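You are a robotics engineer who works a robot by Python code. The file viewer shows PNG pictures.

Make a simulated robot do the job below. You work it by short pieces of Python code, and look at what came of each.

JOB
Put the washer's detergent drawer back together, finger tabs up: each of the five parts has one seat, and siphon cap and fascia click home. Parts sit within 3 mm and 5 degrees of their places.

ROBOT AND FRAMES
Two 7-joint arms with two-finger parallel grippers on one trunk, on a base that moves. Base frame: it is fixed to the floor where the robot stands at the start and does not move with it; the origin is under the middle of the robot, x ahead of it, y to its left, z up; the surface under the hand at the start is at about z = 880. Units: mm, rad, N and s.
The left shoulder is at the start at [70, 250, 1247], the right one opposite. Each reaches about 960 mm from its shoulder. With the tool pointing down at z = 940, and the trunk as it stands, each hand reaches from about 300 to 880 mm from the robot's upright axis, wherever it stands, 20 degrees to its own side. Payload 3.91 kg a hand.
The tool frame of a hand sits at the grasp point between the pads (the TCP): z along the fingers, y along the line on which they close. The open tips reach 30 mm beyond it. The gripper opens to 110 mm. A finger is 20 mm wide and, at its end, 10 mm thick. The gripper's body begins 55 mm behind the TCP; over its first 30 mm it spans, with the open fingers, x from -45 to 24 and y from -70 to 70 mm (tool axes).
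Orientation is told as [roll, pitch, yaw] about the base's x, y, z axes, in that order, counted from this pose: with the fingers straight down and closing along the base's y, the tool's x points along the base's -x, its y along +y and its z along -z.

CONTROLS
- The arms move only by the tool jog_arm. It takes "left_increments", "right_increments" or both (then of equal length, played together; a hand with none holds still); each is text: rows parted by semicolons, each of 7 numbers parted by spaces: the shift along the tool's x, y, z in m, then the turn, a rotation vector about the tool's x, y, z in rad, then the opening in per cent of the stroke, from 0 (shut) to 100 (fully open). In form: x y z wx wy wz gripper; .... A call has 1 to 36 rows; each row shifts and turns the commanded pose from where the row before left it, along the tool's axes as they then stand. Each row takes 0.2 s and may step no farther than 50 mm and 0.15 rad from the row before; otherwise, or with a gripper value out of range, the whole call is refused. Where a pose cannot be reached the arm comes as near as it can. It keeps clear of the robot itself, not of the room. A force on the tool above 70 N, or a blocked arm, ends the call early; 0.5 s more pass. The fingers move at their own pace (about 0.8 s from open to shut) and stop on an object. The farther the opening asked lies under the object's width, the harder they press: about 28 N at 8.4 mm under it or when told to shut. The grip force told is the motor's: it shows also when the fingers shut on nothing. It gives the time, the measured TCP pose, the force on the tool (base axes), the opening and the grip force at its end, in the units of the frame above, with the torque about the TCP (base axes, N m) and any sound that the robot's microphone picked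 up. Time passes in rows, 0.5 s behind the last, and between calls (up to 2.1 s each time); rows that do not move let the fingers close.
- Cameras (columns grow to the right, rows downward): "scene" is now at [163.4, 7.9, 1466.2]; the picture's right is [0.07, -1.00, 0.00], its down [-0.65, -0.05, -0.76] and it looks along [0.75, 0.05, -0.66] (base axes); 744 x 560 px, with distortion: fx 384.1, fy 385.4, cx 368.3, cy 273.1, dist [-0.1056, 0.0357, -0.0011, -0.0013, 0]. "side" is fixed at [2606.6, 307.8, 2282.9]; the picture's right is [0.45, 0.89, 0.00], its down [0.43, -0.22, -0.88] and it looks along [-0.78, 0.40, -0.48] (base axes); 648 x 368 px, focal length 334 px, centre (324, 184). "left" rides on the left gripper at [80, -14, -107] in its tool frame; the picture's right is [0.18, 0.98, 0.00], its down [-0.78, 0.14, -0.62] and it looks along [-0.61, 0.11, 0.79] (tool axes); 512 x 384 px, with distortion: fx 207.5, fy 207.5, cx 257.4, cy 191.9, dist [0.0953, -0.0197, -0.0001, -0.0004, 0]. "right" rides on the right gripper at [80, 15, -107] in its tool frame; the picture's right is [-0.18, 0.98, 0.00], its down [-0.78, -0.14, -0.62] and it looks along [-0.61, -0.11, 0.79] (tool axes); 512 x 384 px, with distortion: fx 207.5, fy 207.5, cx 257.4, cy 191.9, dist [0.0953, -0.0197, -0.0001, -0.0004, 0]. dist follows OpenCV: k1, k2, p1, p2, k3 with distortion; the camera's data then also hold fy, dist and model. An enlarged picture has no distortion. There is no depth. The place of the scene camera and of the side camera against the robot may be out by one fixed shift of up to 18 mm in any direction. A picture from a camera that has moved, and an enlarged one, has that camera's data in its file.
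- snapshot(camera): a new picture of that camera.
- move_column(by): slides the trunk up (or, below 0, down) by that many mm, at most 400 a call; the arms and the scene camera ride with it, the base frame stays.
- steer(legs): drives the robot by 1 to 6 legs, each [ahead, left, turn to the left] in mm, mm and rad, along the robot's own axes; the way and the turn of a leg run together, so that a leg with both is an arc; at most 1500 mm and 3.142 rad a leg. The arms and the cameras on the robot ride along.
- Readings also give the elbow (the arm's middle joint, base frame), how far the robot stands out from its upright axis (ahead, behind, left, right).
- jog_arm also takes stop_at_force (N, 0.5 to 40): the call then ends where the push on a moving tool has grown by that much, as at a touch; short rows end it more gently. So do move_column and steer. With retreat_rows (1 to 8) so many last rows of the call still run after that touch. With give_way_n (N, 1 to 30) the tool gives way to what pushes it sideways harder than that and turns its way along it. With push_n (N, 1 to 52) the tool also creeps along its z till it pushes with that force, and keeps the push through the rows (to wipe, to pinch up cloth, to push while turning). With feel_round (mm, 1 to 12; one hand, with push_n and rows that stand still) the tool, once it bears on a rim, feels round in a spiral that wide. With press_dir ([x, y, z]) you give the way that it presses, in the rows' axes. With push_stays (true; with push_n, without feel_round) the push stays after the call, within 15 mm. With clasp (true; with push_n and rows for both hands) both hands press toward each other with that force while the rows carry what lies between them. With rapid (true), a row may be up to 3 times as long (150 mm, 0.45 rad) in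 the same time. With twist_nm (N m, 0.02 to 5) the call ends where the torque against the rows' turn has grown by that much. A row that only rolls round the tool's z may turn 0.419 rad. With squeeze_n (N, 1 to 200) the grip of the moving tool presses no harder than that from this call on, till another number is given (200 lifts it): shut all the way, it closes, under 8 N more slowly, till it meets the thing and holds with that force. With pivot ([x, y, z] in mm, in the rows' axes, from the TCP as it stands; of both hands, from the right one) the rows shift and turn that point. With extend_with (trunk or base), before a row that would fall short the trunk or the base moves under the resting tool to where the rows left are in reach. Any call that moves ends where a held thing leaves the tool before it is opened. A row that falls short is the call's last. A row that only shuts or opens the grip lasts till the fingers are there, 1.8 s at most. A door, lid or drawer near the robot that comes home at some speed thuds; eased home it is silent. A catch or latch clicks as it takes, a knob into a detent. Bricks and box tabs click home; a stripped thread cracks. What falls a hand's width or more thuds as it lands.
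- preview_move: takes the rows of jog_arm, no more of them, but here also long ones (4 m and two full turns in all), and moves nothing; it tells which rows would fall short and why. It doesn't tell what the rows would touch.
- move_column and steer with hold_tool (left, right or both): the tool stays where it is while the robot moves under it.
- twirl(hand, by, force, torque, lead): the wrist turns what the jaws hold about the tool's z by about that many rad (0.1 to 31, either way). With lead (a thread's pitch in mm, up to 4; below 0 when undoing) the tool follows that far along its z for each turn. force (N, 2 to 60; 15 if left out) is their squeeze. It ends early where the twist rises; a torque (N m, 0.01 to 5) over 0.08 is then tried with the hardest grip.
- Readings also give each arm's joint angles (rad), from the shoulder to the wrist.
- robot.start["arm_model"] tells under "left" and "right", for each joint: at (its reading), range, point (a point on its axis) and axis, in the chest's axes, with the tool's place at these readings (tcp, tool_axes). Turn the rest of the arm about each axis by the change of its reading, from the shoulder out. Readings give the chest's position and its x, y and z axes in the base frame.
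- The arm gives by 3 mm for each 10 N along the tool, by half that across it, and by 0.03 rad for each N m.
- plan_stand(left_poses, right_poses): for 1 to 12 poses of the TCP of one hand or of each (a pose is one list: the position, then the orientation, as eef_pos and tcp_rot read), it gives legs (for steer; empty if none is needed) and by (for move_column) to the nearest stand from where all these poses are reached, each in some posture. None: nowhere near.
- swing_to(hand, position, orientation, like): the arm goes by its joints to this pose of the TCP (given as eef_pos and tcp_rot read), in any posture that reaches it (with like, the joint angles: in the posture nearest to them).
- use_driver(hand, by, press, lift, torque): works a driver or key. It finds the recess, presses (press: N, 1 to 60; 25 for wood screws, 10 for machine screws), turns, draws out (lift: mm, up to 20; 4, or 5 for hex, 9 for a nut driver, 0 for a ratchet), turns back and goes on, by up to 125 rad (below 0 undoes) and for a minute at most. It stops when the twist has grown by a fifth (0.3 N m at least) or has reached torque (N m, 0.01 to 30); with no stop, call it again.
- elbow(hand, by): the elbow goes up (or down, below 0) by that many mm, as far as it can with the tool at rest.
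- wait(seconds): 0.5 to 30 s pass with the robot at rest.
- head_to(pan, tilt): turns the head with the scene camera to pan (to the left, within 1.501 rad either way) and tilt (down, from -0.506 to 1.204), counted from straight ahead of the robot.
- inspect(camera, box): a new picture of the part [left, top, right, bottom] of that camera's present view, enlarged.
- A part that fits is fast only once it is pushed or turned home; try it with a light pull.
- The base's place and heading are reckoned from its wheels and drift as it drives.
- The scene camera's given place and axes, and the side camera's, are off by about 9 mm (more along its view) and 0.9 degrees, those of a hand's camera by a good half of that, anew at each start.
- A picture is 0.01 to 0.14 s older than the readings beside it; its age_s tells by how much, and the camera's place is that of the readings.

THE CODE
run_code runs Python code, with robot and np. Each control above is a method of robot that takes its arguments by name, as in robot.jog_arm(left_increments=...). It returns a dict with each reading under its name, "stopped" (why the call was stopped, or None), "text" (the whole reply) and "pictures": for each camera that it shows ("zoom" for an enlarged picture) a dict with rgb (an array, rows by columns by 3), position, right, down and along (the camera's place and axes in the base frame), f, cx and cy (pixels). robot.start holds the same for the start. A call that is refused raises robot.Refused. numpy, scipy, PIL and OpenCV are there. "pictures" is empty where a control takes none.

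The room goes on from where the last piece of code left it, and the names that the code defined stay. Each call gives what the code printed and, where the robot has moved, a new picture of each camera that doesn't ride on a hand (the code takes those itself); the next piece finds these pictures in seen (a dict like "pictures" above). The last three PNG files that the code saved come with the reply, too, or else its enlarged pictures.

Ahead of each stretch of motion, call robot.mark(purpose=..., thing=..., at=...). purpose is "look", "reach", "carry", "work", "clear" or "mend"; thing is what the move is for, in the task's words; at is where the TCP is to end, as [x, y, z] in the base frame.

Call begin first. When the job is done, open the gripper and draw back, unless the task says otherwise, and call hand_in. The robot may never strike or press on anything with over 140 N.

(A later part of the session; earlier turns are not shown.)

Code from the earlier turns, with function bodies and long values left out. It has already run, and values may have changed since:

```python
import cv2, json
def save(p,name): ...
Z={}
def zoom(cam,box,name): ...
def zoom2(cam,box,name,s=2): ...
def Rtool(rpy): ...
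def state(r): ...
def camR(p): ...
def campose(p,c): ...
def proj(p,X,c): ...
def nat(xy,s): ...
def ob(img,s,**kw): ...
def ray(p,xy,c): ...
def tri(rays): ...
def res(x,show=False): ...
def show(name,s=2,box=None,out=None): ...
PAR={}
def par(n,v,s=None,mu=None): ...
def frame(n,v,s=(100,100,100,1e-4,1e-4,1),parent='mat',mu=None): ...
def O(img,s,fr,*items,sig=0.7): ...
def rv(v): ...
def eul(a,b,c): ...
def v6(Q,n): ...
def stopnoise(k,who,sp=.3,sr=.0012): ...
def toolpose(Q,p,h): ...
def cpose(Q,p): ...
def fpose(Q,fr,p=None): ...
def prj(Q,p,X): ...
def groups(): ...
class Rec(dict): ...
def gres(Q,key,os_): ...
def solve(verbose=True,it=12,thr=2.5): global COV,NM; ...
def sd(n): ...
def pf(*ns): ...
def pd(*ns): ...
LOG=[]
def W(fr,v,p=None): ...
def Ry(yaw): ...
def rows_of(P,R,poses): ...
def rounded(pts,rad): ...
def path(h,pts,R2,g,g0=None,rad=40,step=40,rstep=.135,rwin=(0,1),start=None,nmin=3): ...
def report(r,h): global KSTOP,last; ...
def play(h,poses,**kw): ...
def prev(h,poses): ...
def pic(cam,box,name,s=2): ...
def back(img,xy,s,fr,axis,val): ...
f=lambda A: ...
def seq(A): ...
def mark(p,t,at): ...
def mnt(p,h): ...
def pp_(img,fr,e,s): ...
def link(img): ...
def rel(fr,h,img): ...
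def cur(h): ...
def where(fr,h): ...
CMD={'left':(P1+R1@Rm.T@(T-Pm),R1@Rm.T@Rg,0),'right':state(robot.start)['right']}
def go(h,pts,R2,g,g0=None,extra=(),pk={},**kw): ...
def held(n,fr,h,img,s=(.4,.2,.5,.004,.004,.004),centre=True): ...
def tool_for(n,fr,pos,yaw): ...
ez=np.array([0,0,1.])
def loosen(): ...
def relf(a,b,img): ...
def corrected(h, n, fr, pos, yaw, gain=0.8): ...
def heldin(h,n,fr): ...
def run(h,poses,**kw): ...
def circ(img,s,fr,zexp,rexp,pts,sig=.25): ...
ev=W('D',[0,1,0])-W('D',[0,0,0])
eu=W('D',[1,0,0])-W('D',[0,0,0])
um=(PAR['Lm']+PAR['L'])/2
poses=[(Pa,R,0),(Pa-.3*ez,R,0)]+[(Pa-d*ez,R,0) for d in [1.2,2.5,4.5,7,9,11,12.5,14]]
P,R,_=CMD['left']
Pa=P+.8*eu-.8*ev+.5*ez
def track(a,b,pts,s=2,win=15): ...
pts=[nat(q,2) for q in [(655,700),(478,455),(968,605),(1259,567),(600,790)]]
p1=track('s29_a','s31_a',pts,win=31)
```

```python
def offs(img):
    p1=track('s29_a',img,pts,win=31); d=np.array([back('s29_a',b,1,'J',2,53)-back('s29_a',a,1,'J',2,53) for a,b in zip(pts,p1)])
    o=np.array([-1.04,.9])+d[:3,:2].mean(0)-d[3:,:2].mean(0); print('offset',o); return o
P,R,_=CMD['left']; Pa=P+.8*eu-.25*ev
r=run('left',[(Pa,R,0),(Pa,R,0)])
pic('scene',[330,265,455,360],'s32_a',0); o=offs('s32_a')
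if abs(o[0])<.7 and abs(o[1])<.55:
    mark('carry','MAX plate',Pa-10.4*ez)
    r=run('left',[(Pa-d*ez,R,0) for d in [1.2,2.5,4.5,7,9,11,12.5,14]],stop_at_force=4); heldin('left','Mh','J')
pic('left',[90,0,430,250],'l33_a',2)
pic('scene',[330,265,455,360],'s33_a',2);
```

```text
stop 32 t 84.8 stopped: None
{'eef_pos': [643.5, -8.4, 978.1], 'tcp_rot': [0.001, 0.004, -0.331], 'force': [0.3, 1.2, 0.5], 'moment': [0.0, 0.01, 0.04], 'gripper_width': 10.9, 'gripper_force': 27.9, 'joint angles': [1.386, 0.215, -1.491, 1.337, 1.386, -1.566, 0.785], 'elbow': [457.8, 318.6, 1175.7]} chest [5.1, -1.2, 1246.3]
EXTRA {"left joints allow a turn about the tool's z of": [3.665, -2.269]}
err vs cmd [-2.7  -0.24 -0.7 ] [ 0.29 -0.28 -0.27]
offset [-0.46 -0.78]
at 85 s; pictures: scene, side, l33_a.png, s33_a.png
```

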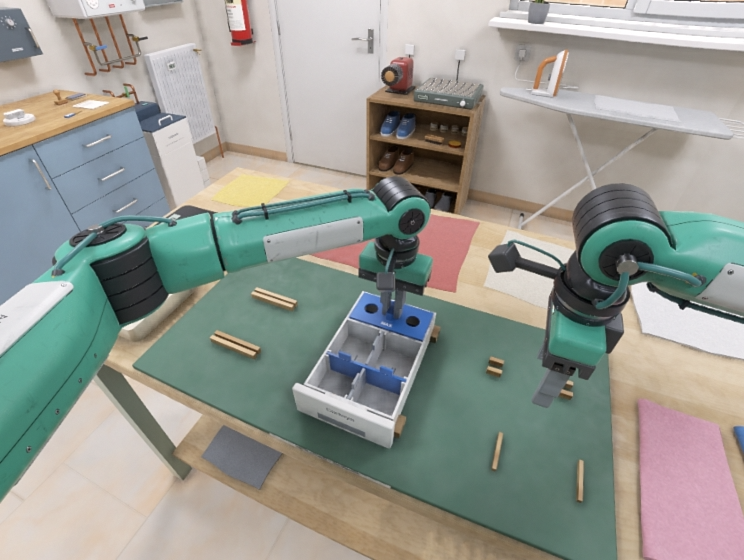

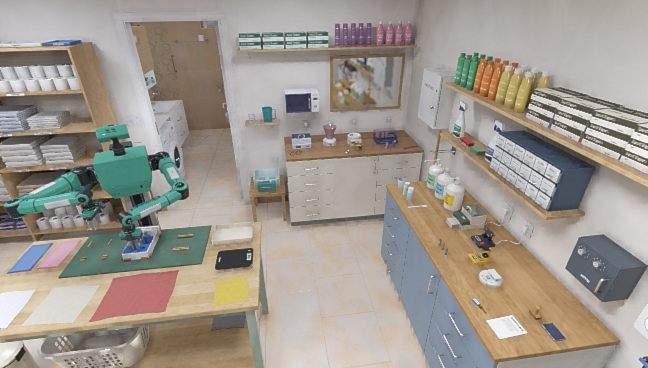

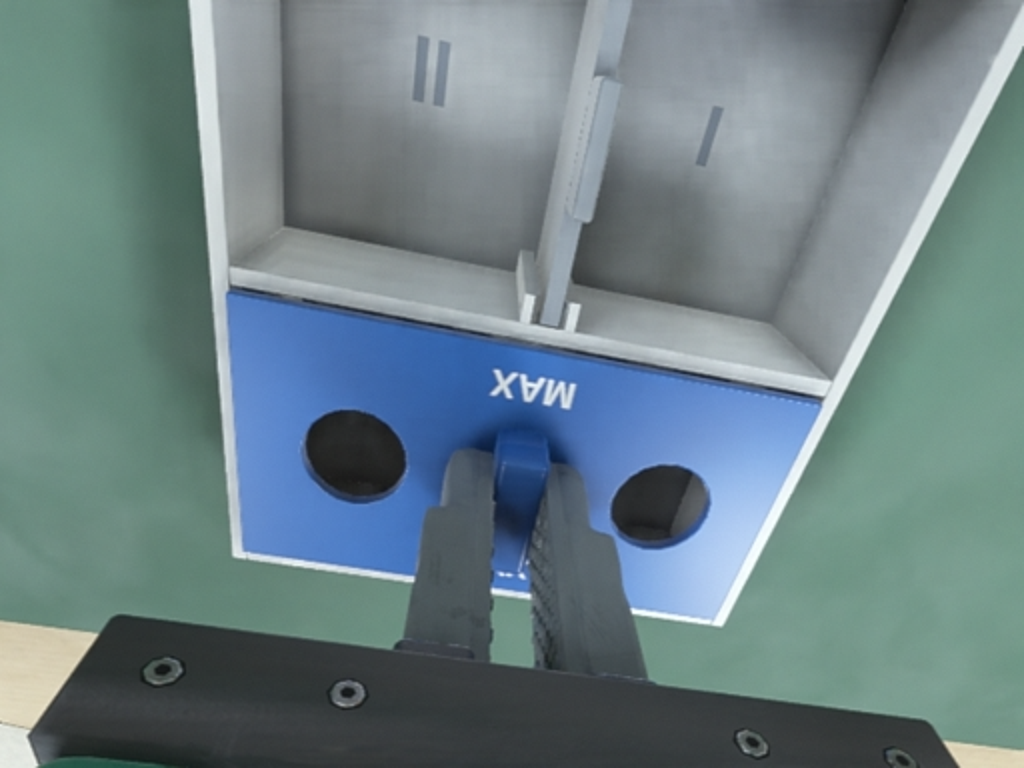

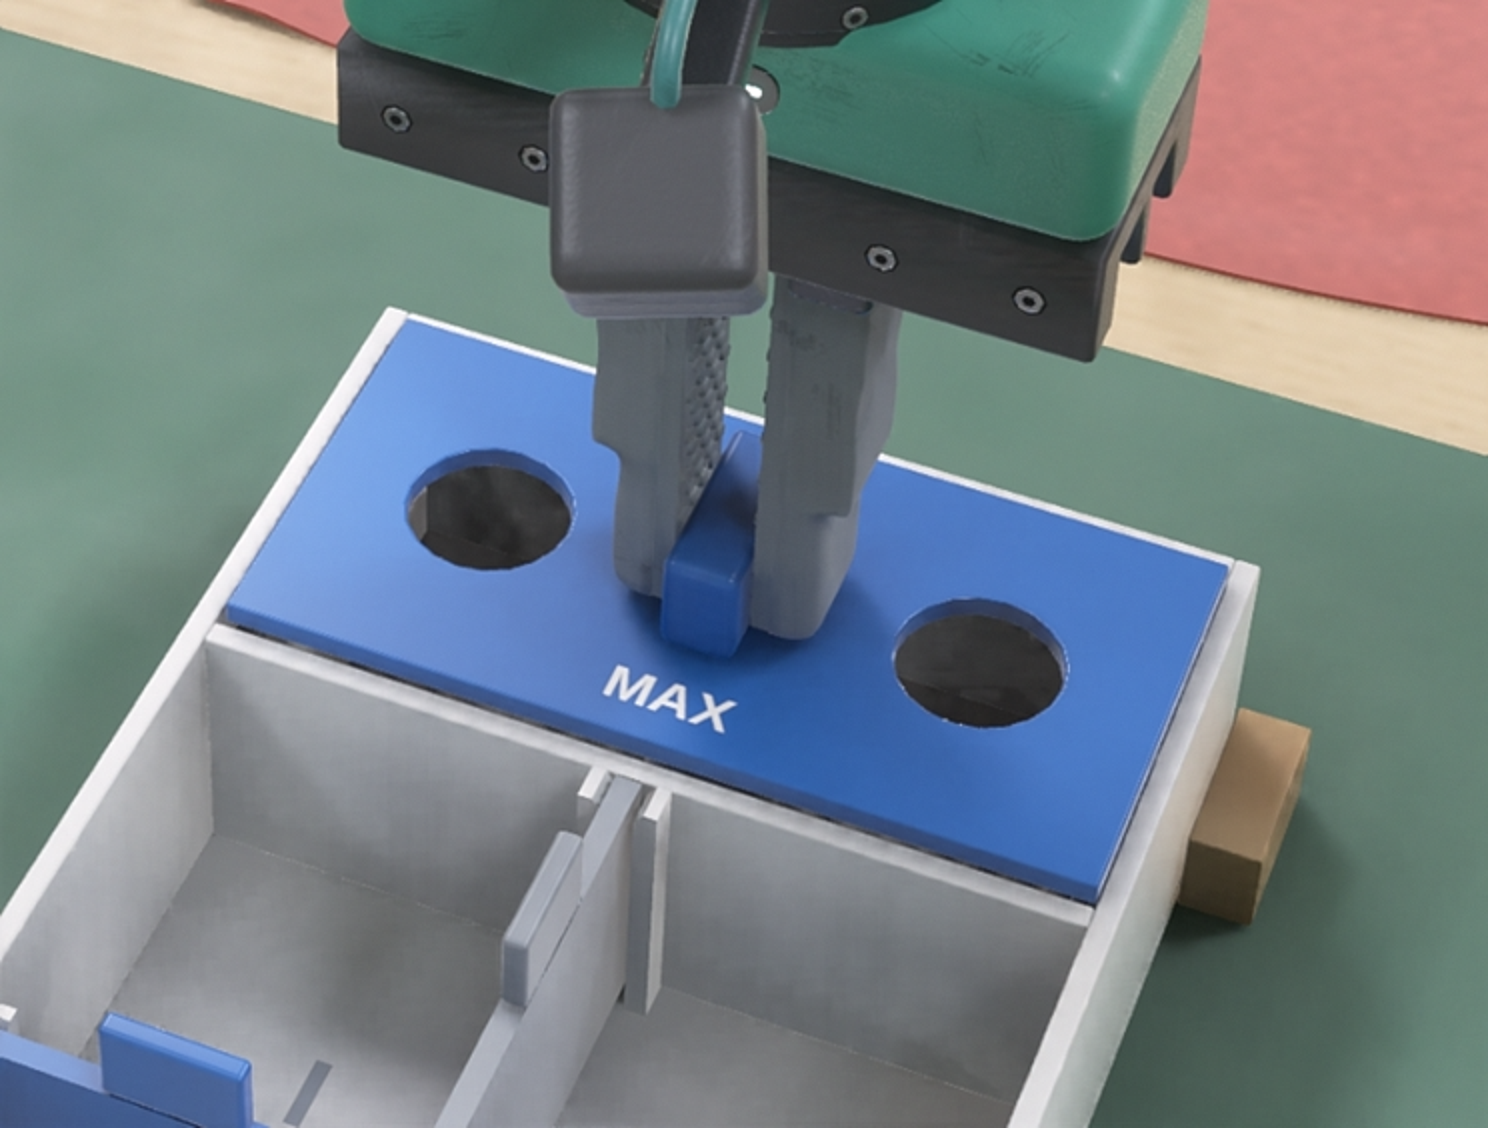

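```python
P,R,_=CMD['left']
mark('carry','MAX plate',P-10.4*ez)
r=run('left',[(P+a*ev+.2*eu-d*ez,R,0) for a,d in [(.5,.3),(.8,1.2),(1,2.5),(1,4.5),(1,7),(1,9),(1,11),(1,12.5),(1,14)]],stop_at_force=4); heldin('left','Mh','J')
pic('left',[90,0,430,250],'l34_a',2)
pic('scene',[330,265,455,360],'s34_a',2);
```

```text
stop 33 t 86.9 stopped: stopped in row 8 (left hand): the force on the tool changed by as much as was asked; the commanded pose now lies on the row's line, as far along as the tool got
{'eef_pos': [644.9, -7.4, 969.3], 'tcp_rot': [-0.001, 0.002, -0.331], 'force': [0.3, -0.5, 1.3], 'moment': [-0.01, -0.04, -0.01], 'gripper_width': 10.9, 'gripper_force': 27.9, 'joint angles': [1.375, 0.216, -1.494, 1.33, 1.375, -1.557, 0.778], 'elbow': [457.6, 316.8, 1170.8]} chest [5.0, -1.3, 1246.3]
EXTRA {"left joints allow a turn about the tool's z of": [3.665, -2.269], 'stopped in row 8 (left hand)': "the force on the tool changed by as much as was asked; the commanded pose now lies on the row's line, as far along as the tool got"}
err vs cmd [-1.81 -0.12  4.5 ] [ 0.14 -0.35 -0.27]
Mh in J [189.33  -0.03  41.81] [ 0.04 -0.18 -0.02]
at 87 s; pictures: scene, side, l34_a.png, s34_a.png
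```

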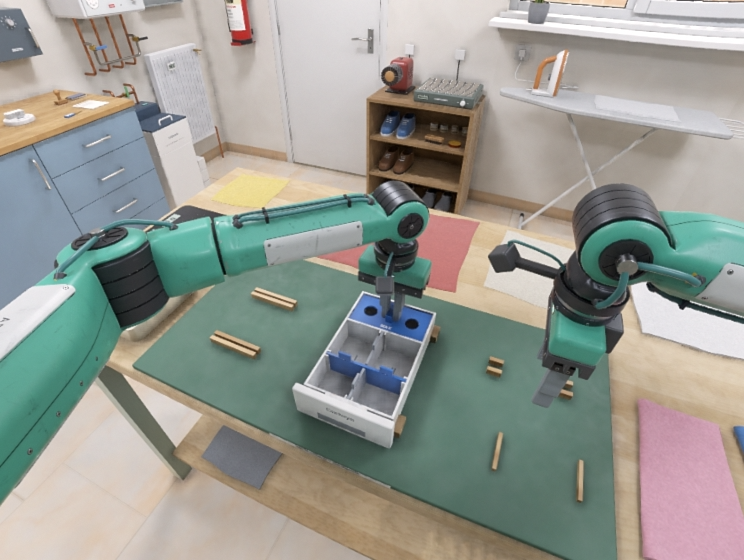

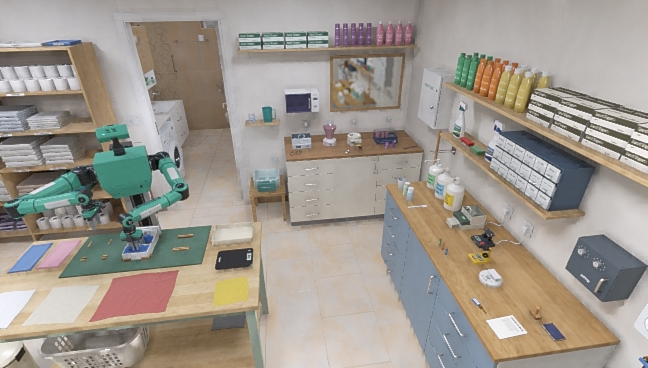

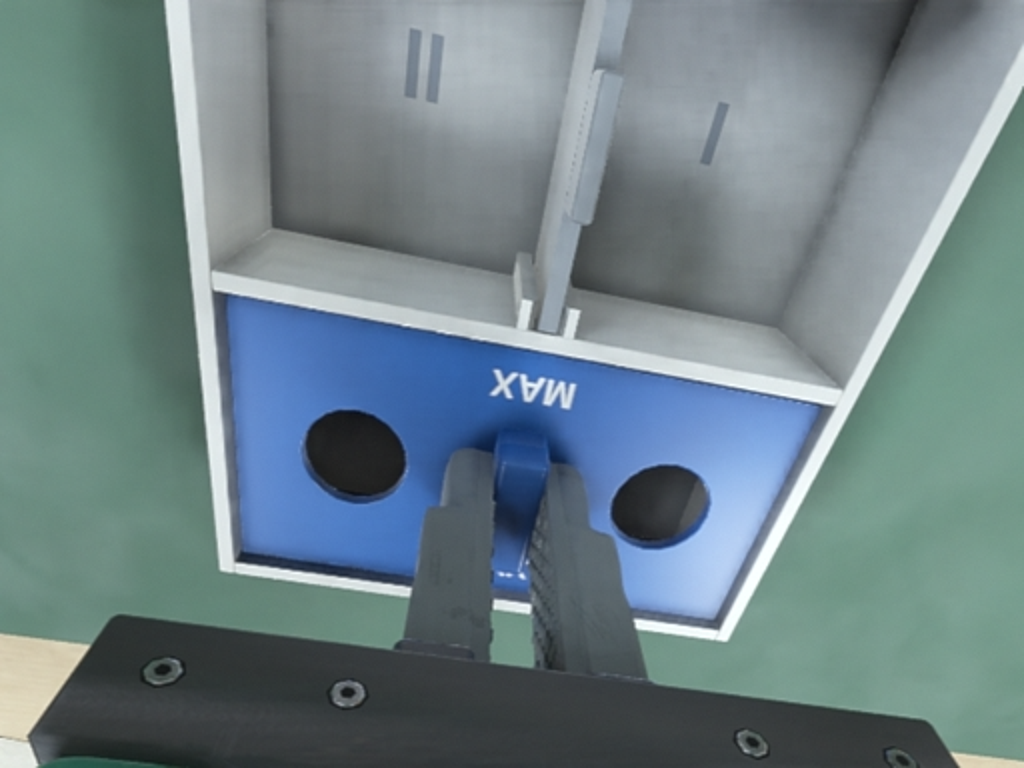

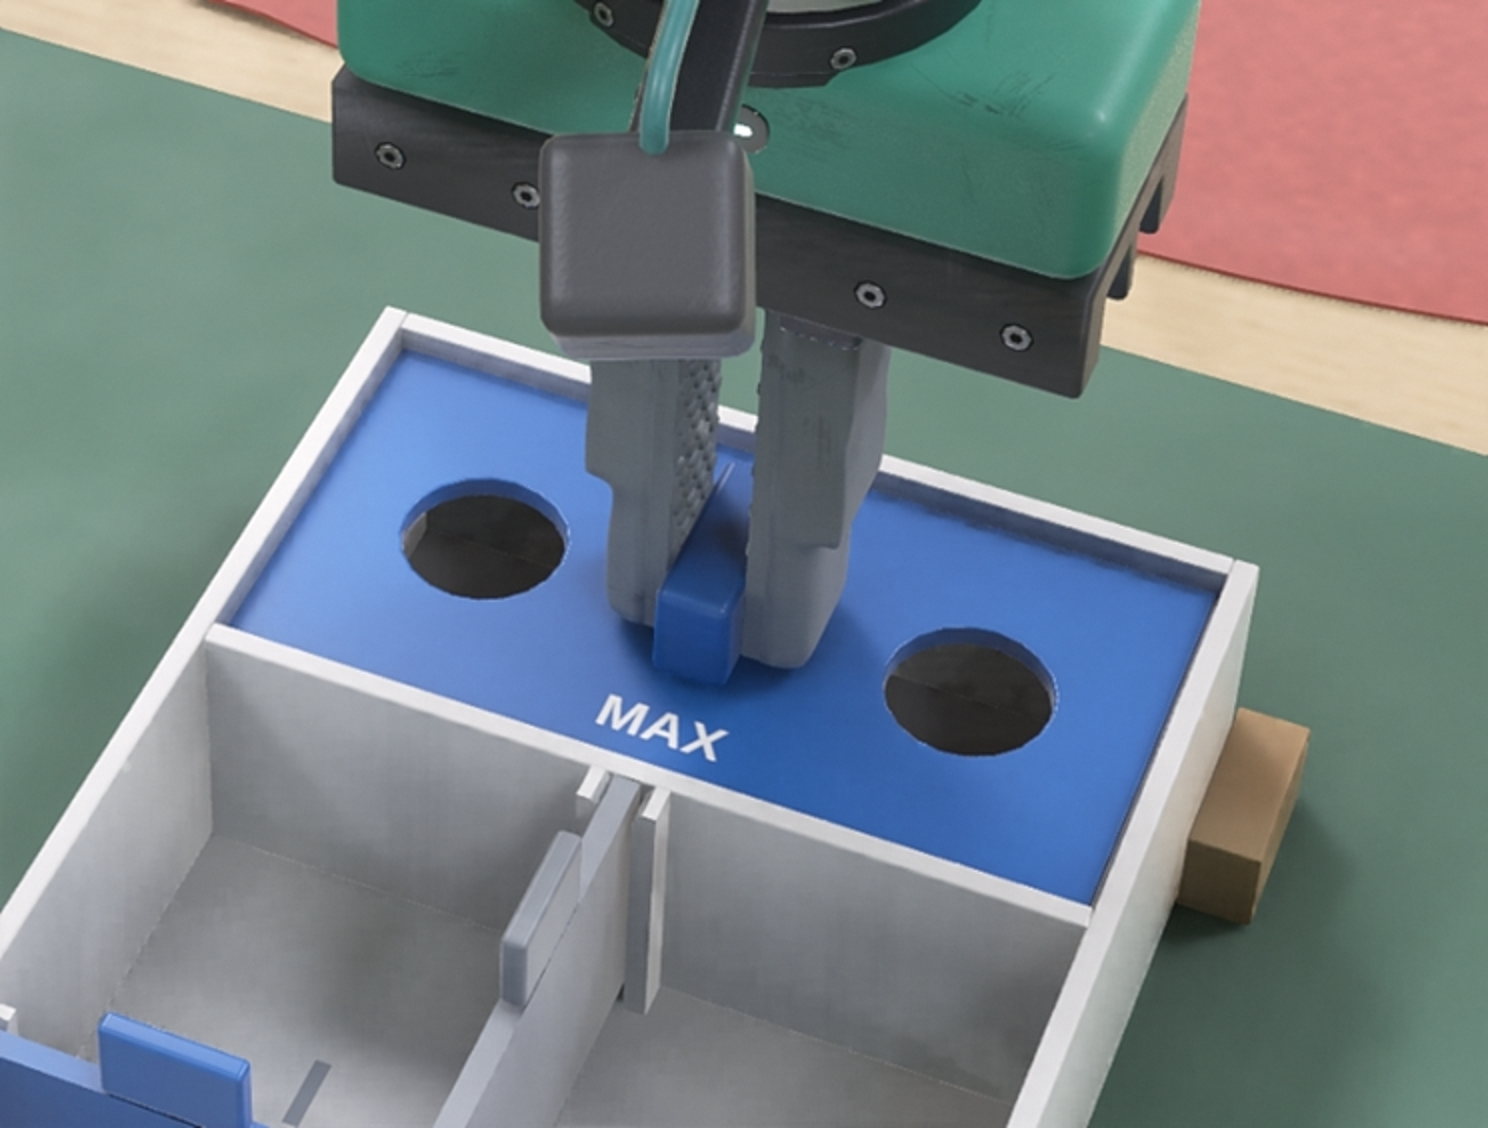

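```python
P,R,_=CMD['left']; Ph=np.array([600,200,1090.])
mark('clear','MAX plate',Ph)
run('left',[(P,R,32)]+path('left',[P+70*ez,Ph],R,60,g0=32,start=(P,R,32),step=36,rad=30))
pic('scene',[285,280,445,450],'f_all',2)
pic('side',[115,222,170,266],'f_side',2)
pic('scene',[330,275,450,365],'f_rear',2);
```

```text
stop 34 t 90.1 stopped: None
{'eef_pos': [600.7, 200.2, 1092.3], 'tcp_rot': [-0.01, 0.003, -0.329], 'force': [-0.2, 0.2, -0.3], 'moment': [0.01, 0.01, 0.01], 'gripper_width': 61.2, 'gripper_force': 0.2, 'joint angles': [1.491, 0.721, -1.365, 1.731, 1.541, -1.726, 0.672], 'elbow': [383.3, 497.1, 1225.0]} chest [4.6, 0.1, 1246.3]
EXTRA {"left joints allow a turn about the tool's z of": [3.665, -2.269]}
err vs cmd [0.7 0.2 2.3] [-0.33 -0.13 -0.15]
at 90 s; pictures: scene, side, f_all.png, f_side.png, f_rear.png
```

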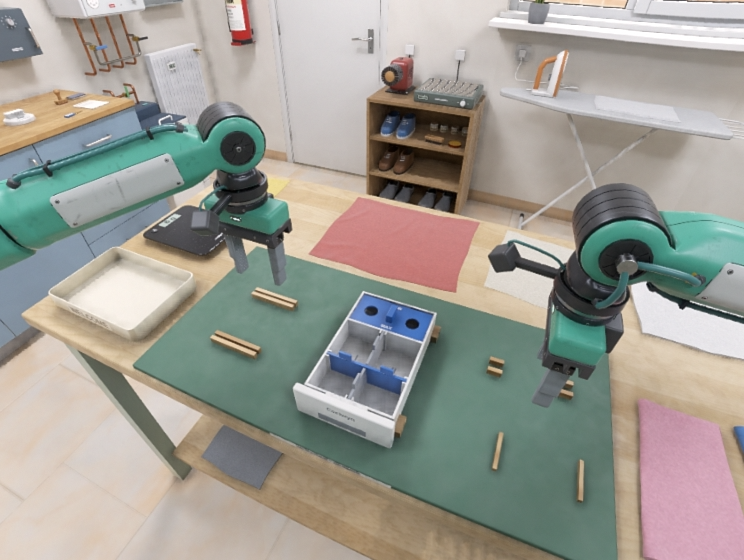

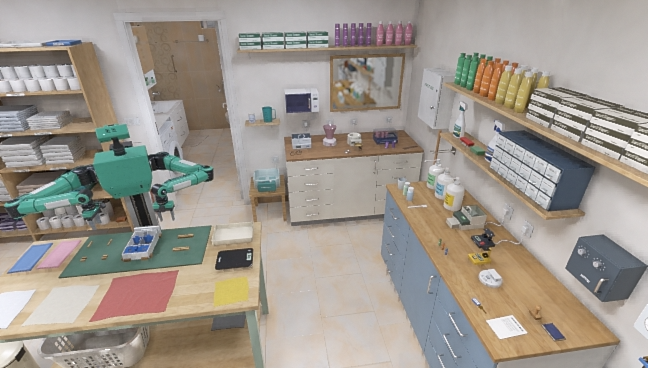

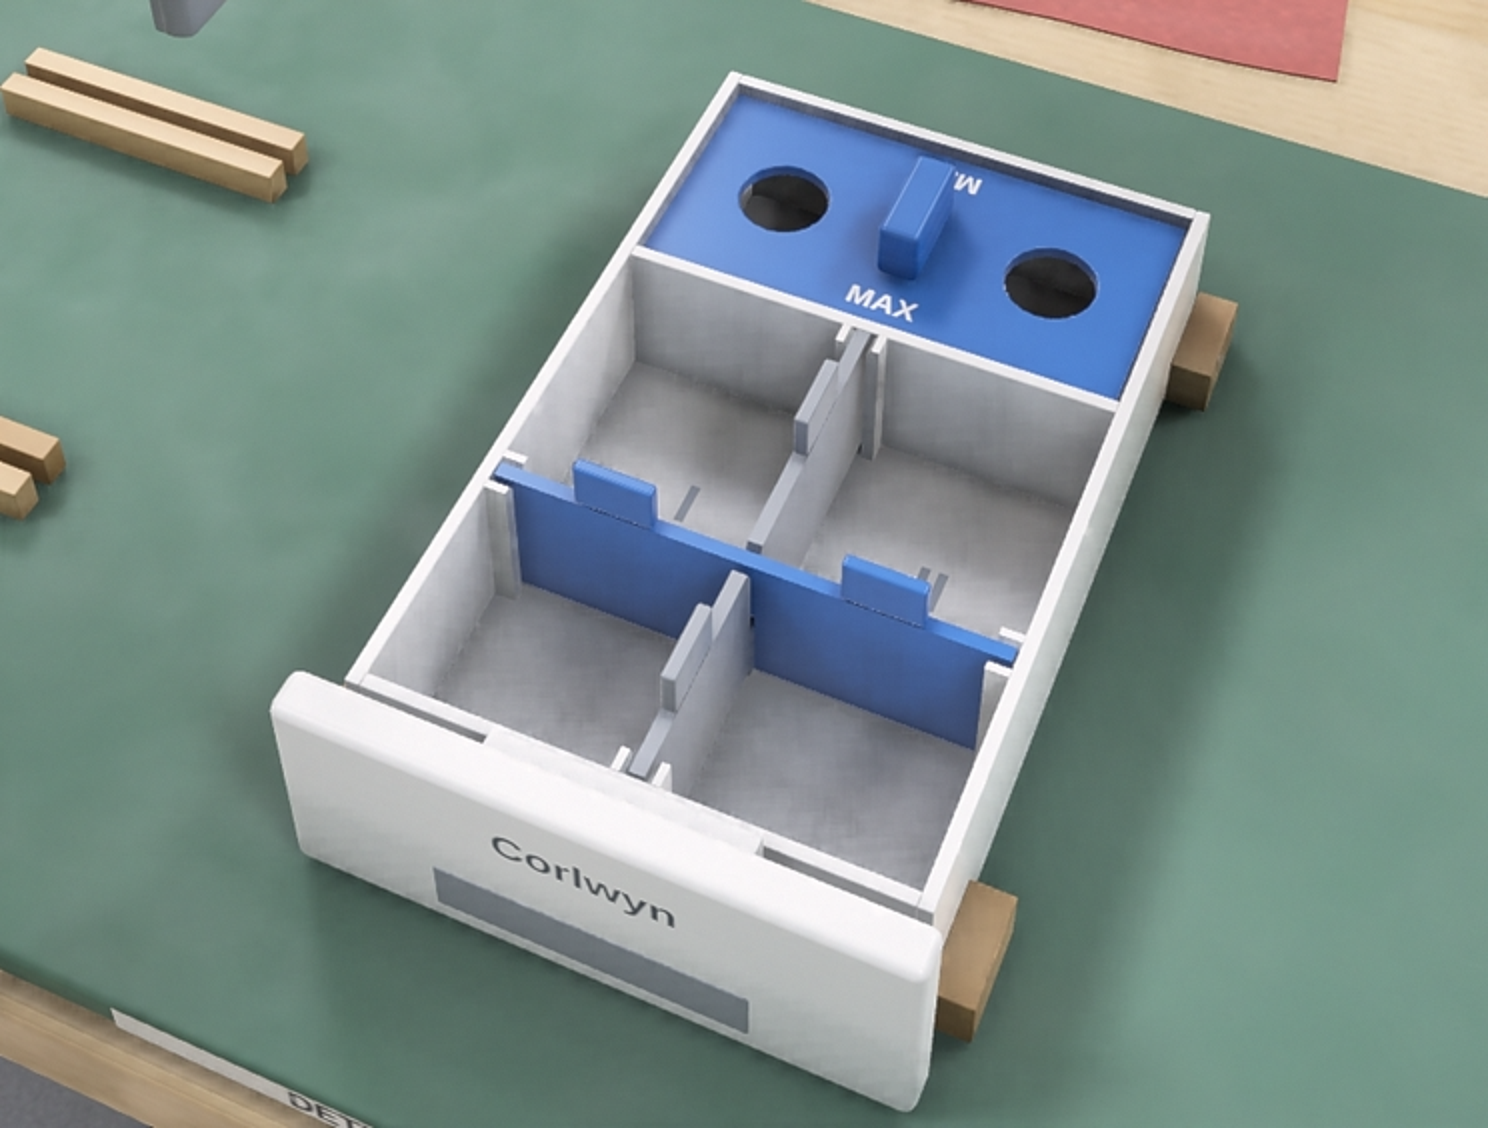

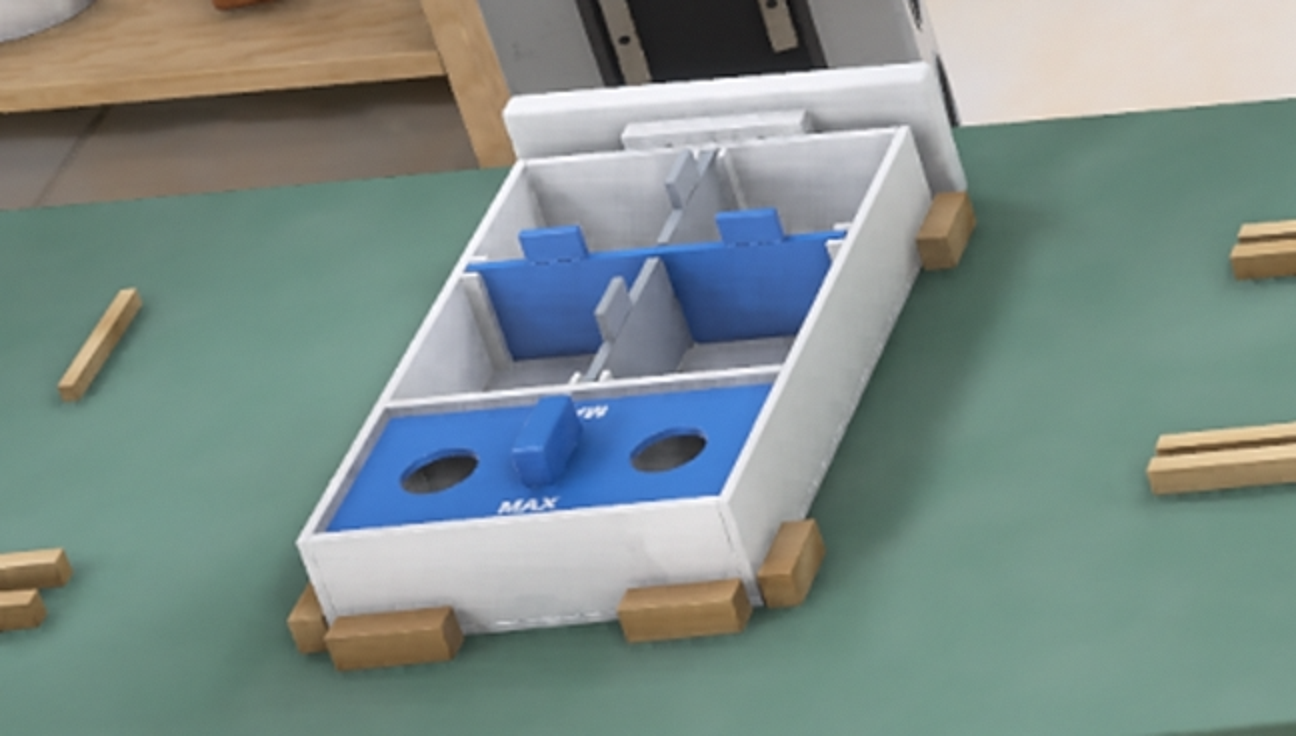

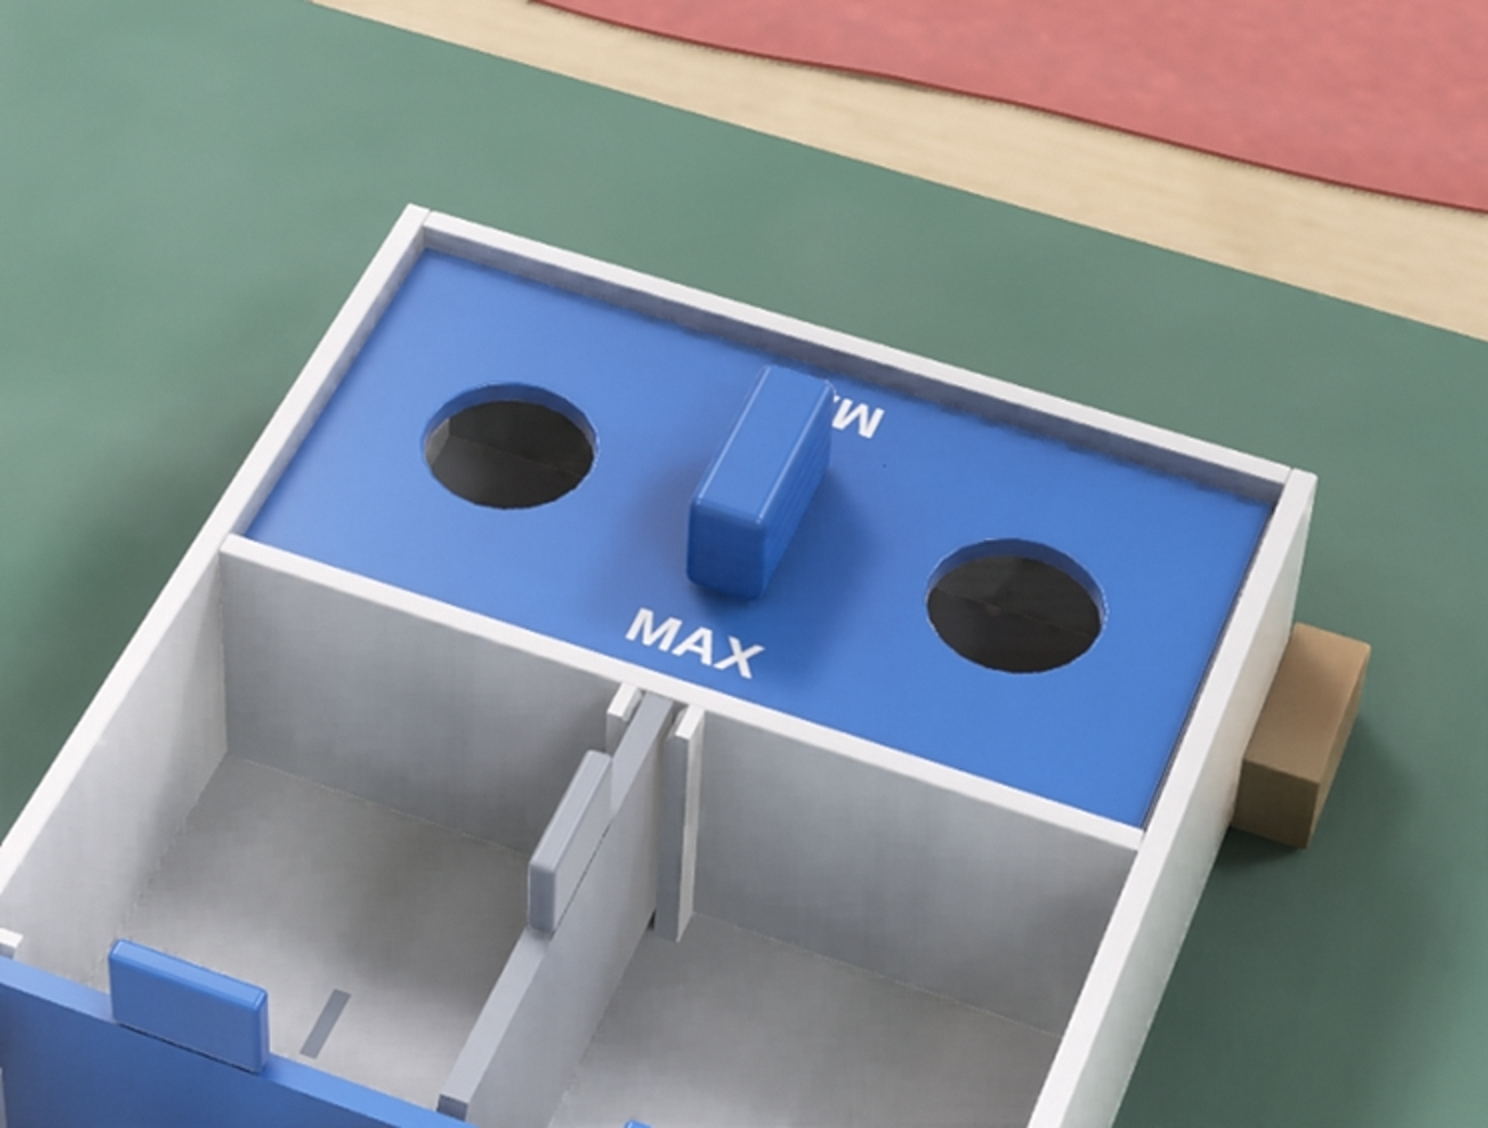

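```python
link('f_all');loosen()
O('f_all',2,'J','t,W-t,H',(365,677),'t,-W+t,H',(921,898),'L,-W,H',(1210,215),'L,W,H',(731,71),'Lm,-W+t,H',(1115,413),'Lm,W-t,H',(631,254),'Iu,Iv,zf',(687,504))
solve(thr=4)
print('fascia strip (v +-40, z %.1f / %.1f above its foot)'%(PAR['fz1'],PAR['fz2']),[back('f_all',q,2,'J',0,-22.9) for q in [(434,869),(749,1002),(749,1035),(437,902)]])
print('plate rear corners',[back('f_rear',q,2,'J',0,um+34.4) for q in [(428,250),(1273,507)]])
print('plate holes',[back('f_rear',q,2,'J',2,44.4) for q in [(510,445),(1016,606)]])
print('blue top',[back('f_all',q,2,'J',0,71) for q in [(503,462),(1018,651)]])
print('grey top',[back('f_all',q,2,'J',2,48.8) for q in [(637,777),(864,333)]])
```

```text
rms 0.5985254275255685
fascia strip (v +-40, z 23.7 / 8.2 above its foot) [array([-22.9 ,  39.03,  26.9 ]), array([-22.9 , -40.29,  26.26]), array([-22.9 , -40.36,  10.85]), array([-22.9 ,  39.61,  11.49])]
plate rear corners [array([223.04,  68.28,  46.07]), array([223.04, -69.12,  45.77])]
plate holes [array([190.65,  40.7 ,  44.4 ]), array([190.25, -39.73,  44.4 ])]
blue top [array([71.  , 68.53, 51.08]), array([ 71. , -69.7,  49.7])]
grey top [array([ 5.32, -0.13, 48.8 ]), array([149.33,   0.31,  48.8 ])]
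at 90 s; pictures: none, as the robot has not moved
```

Request:
hand_in()

```text
Handed in.
```

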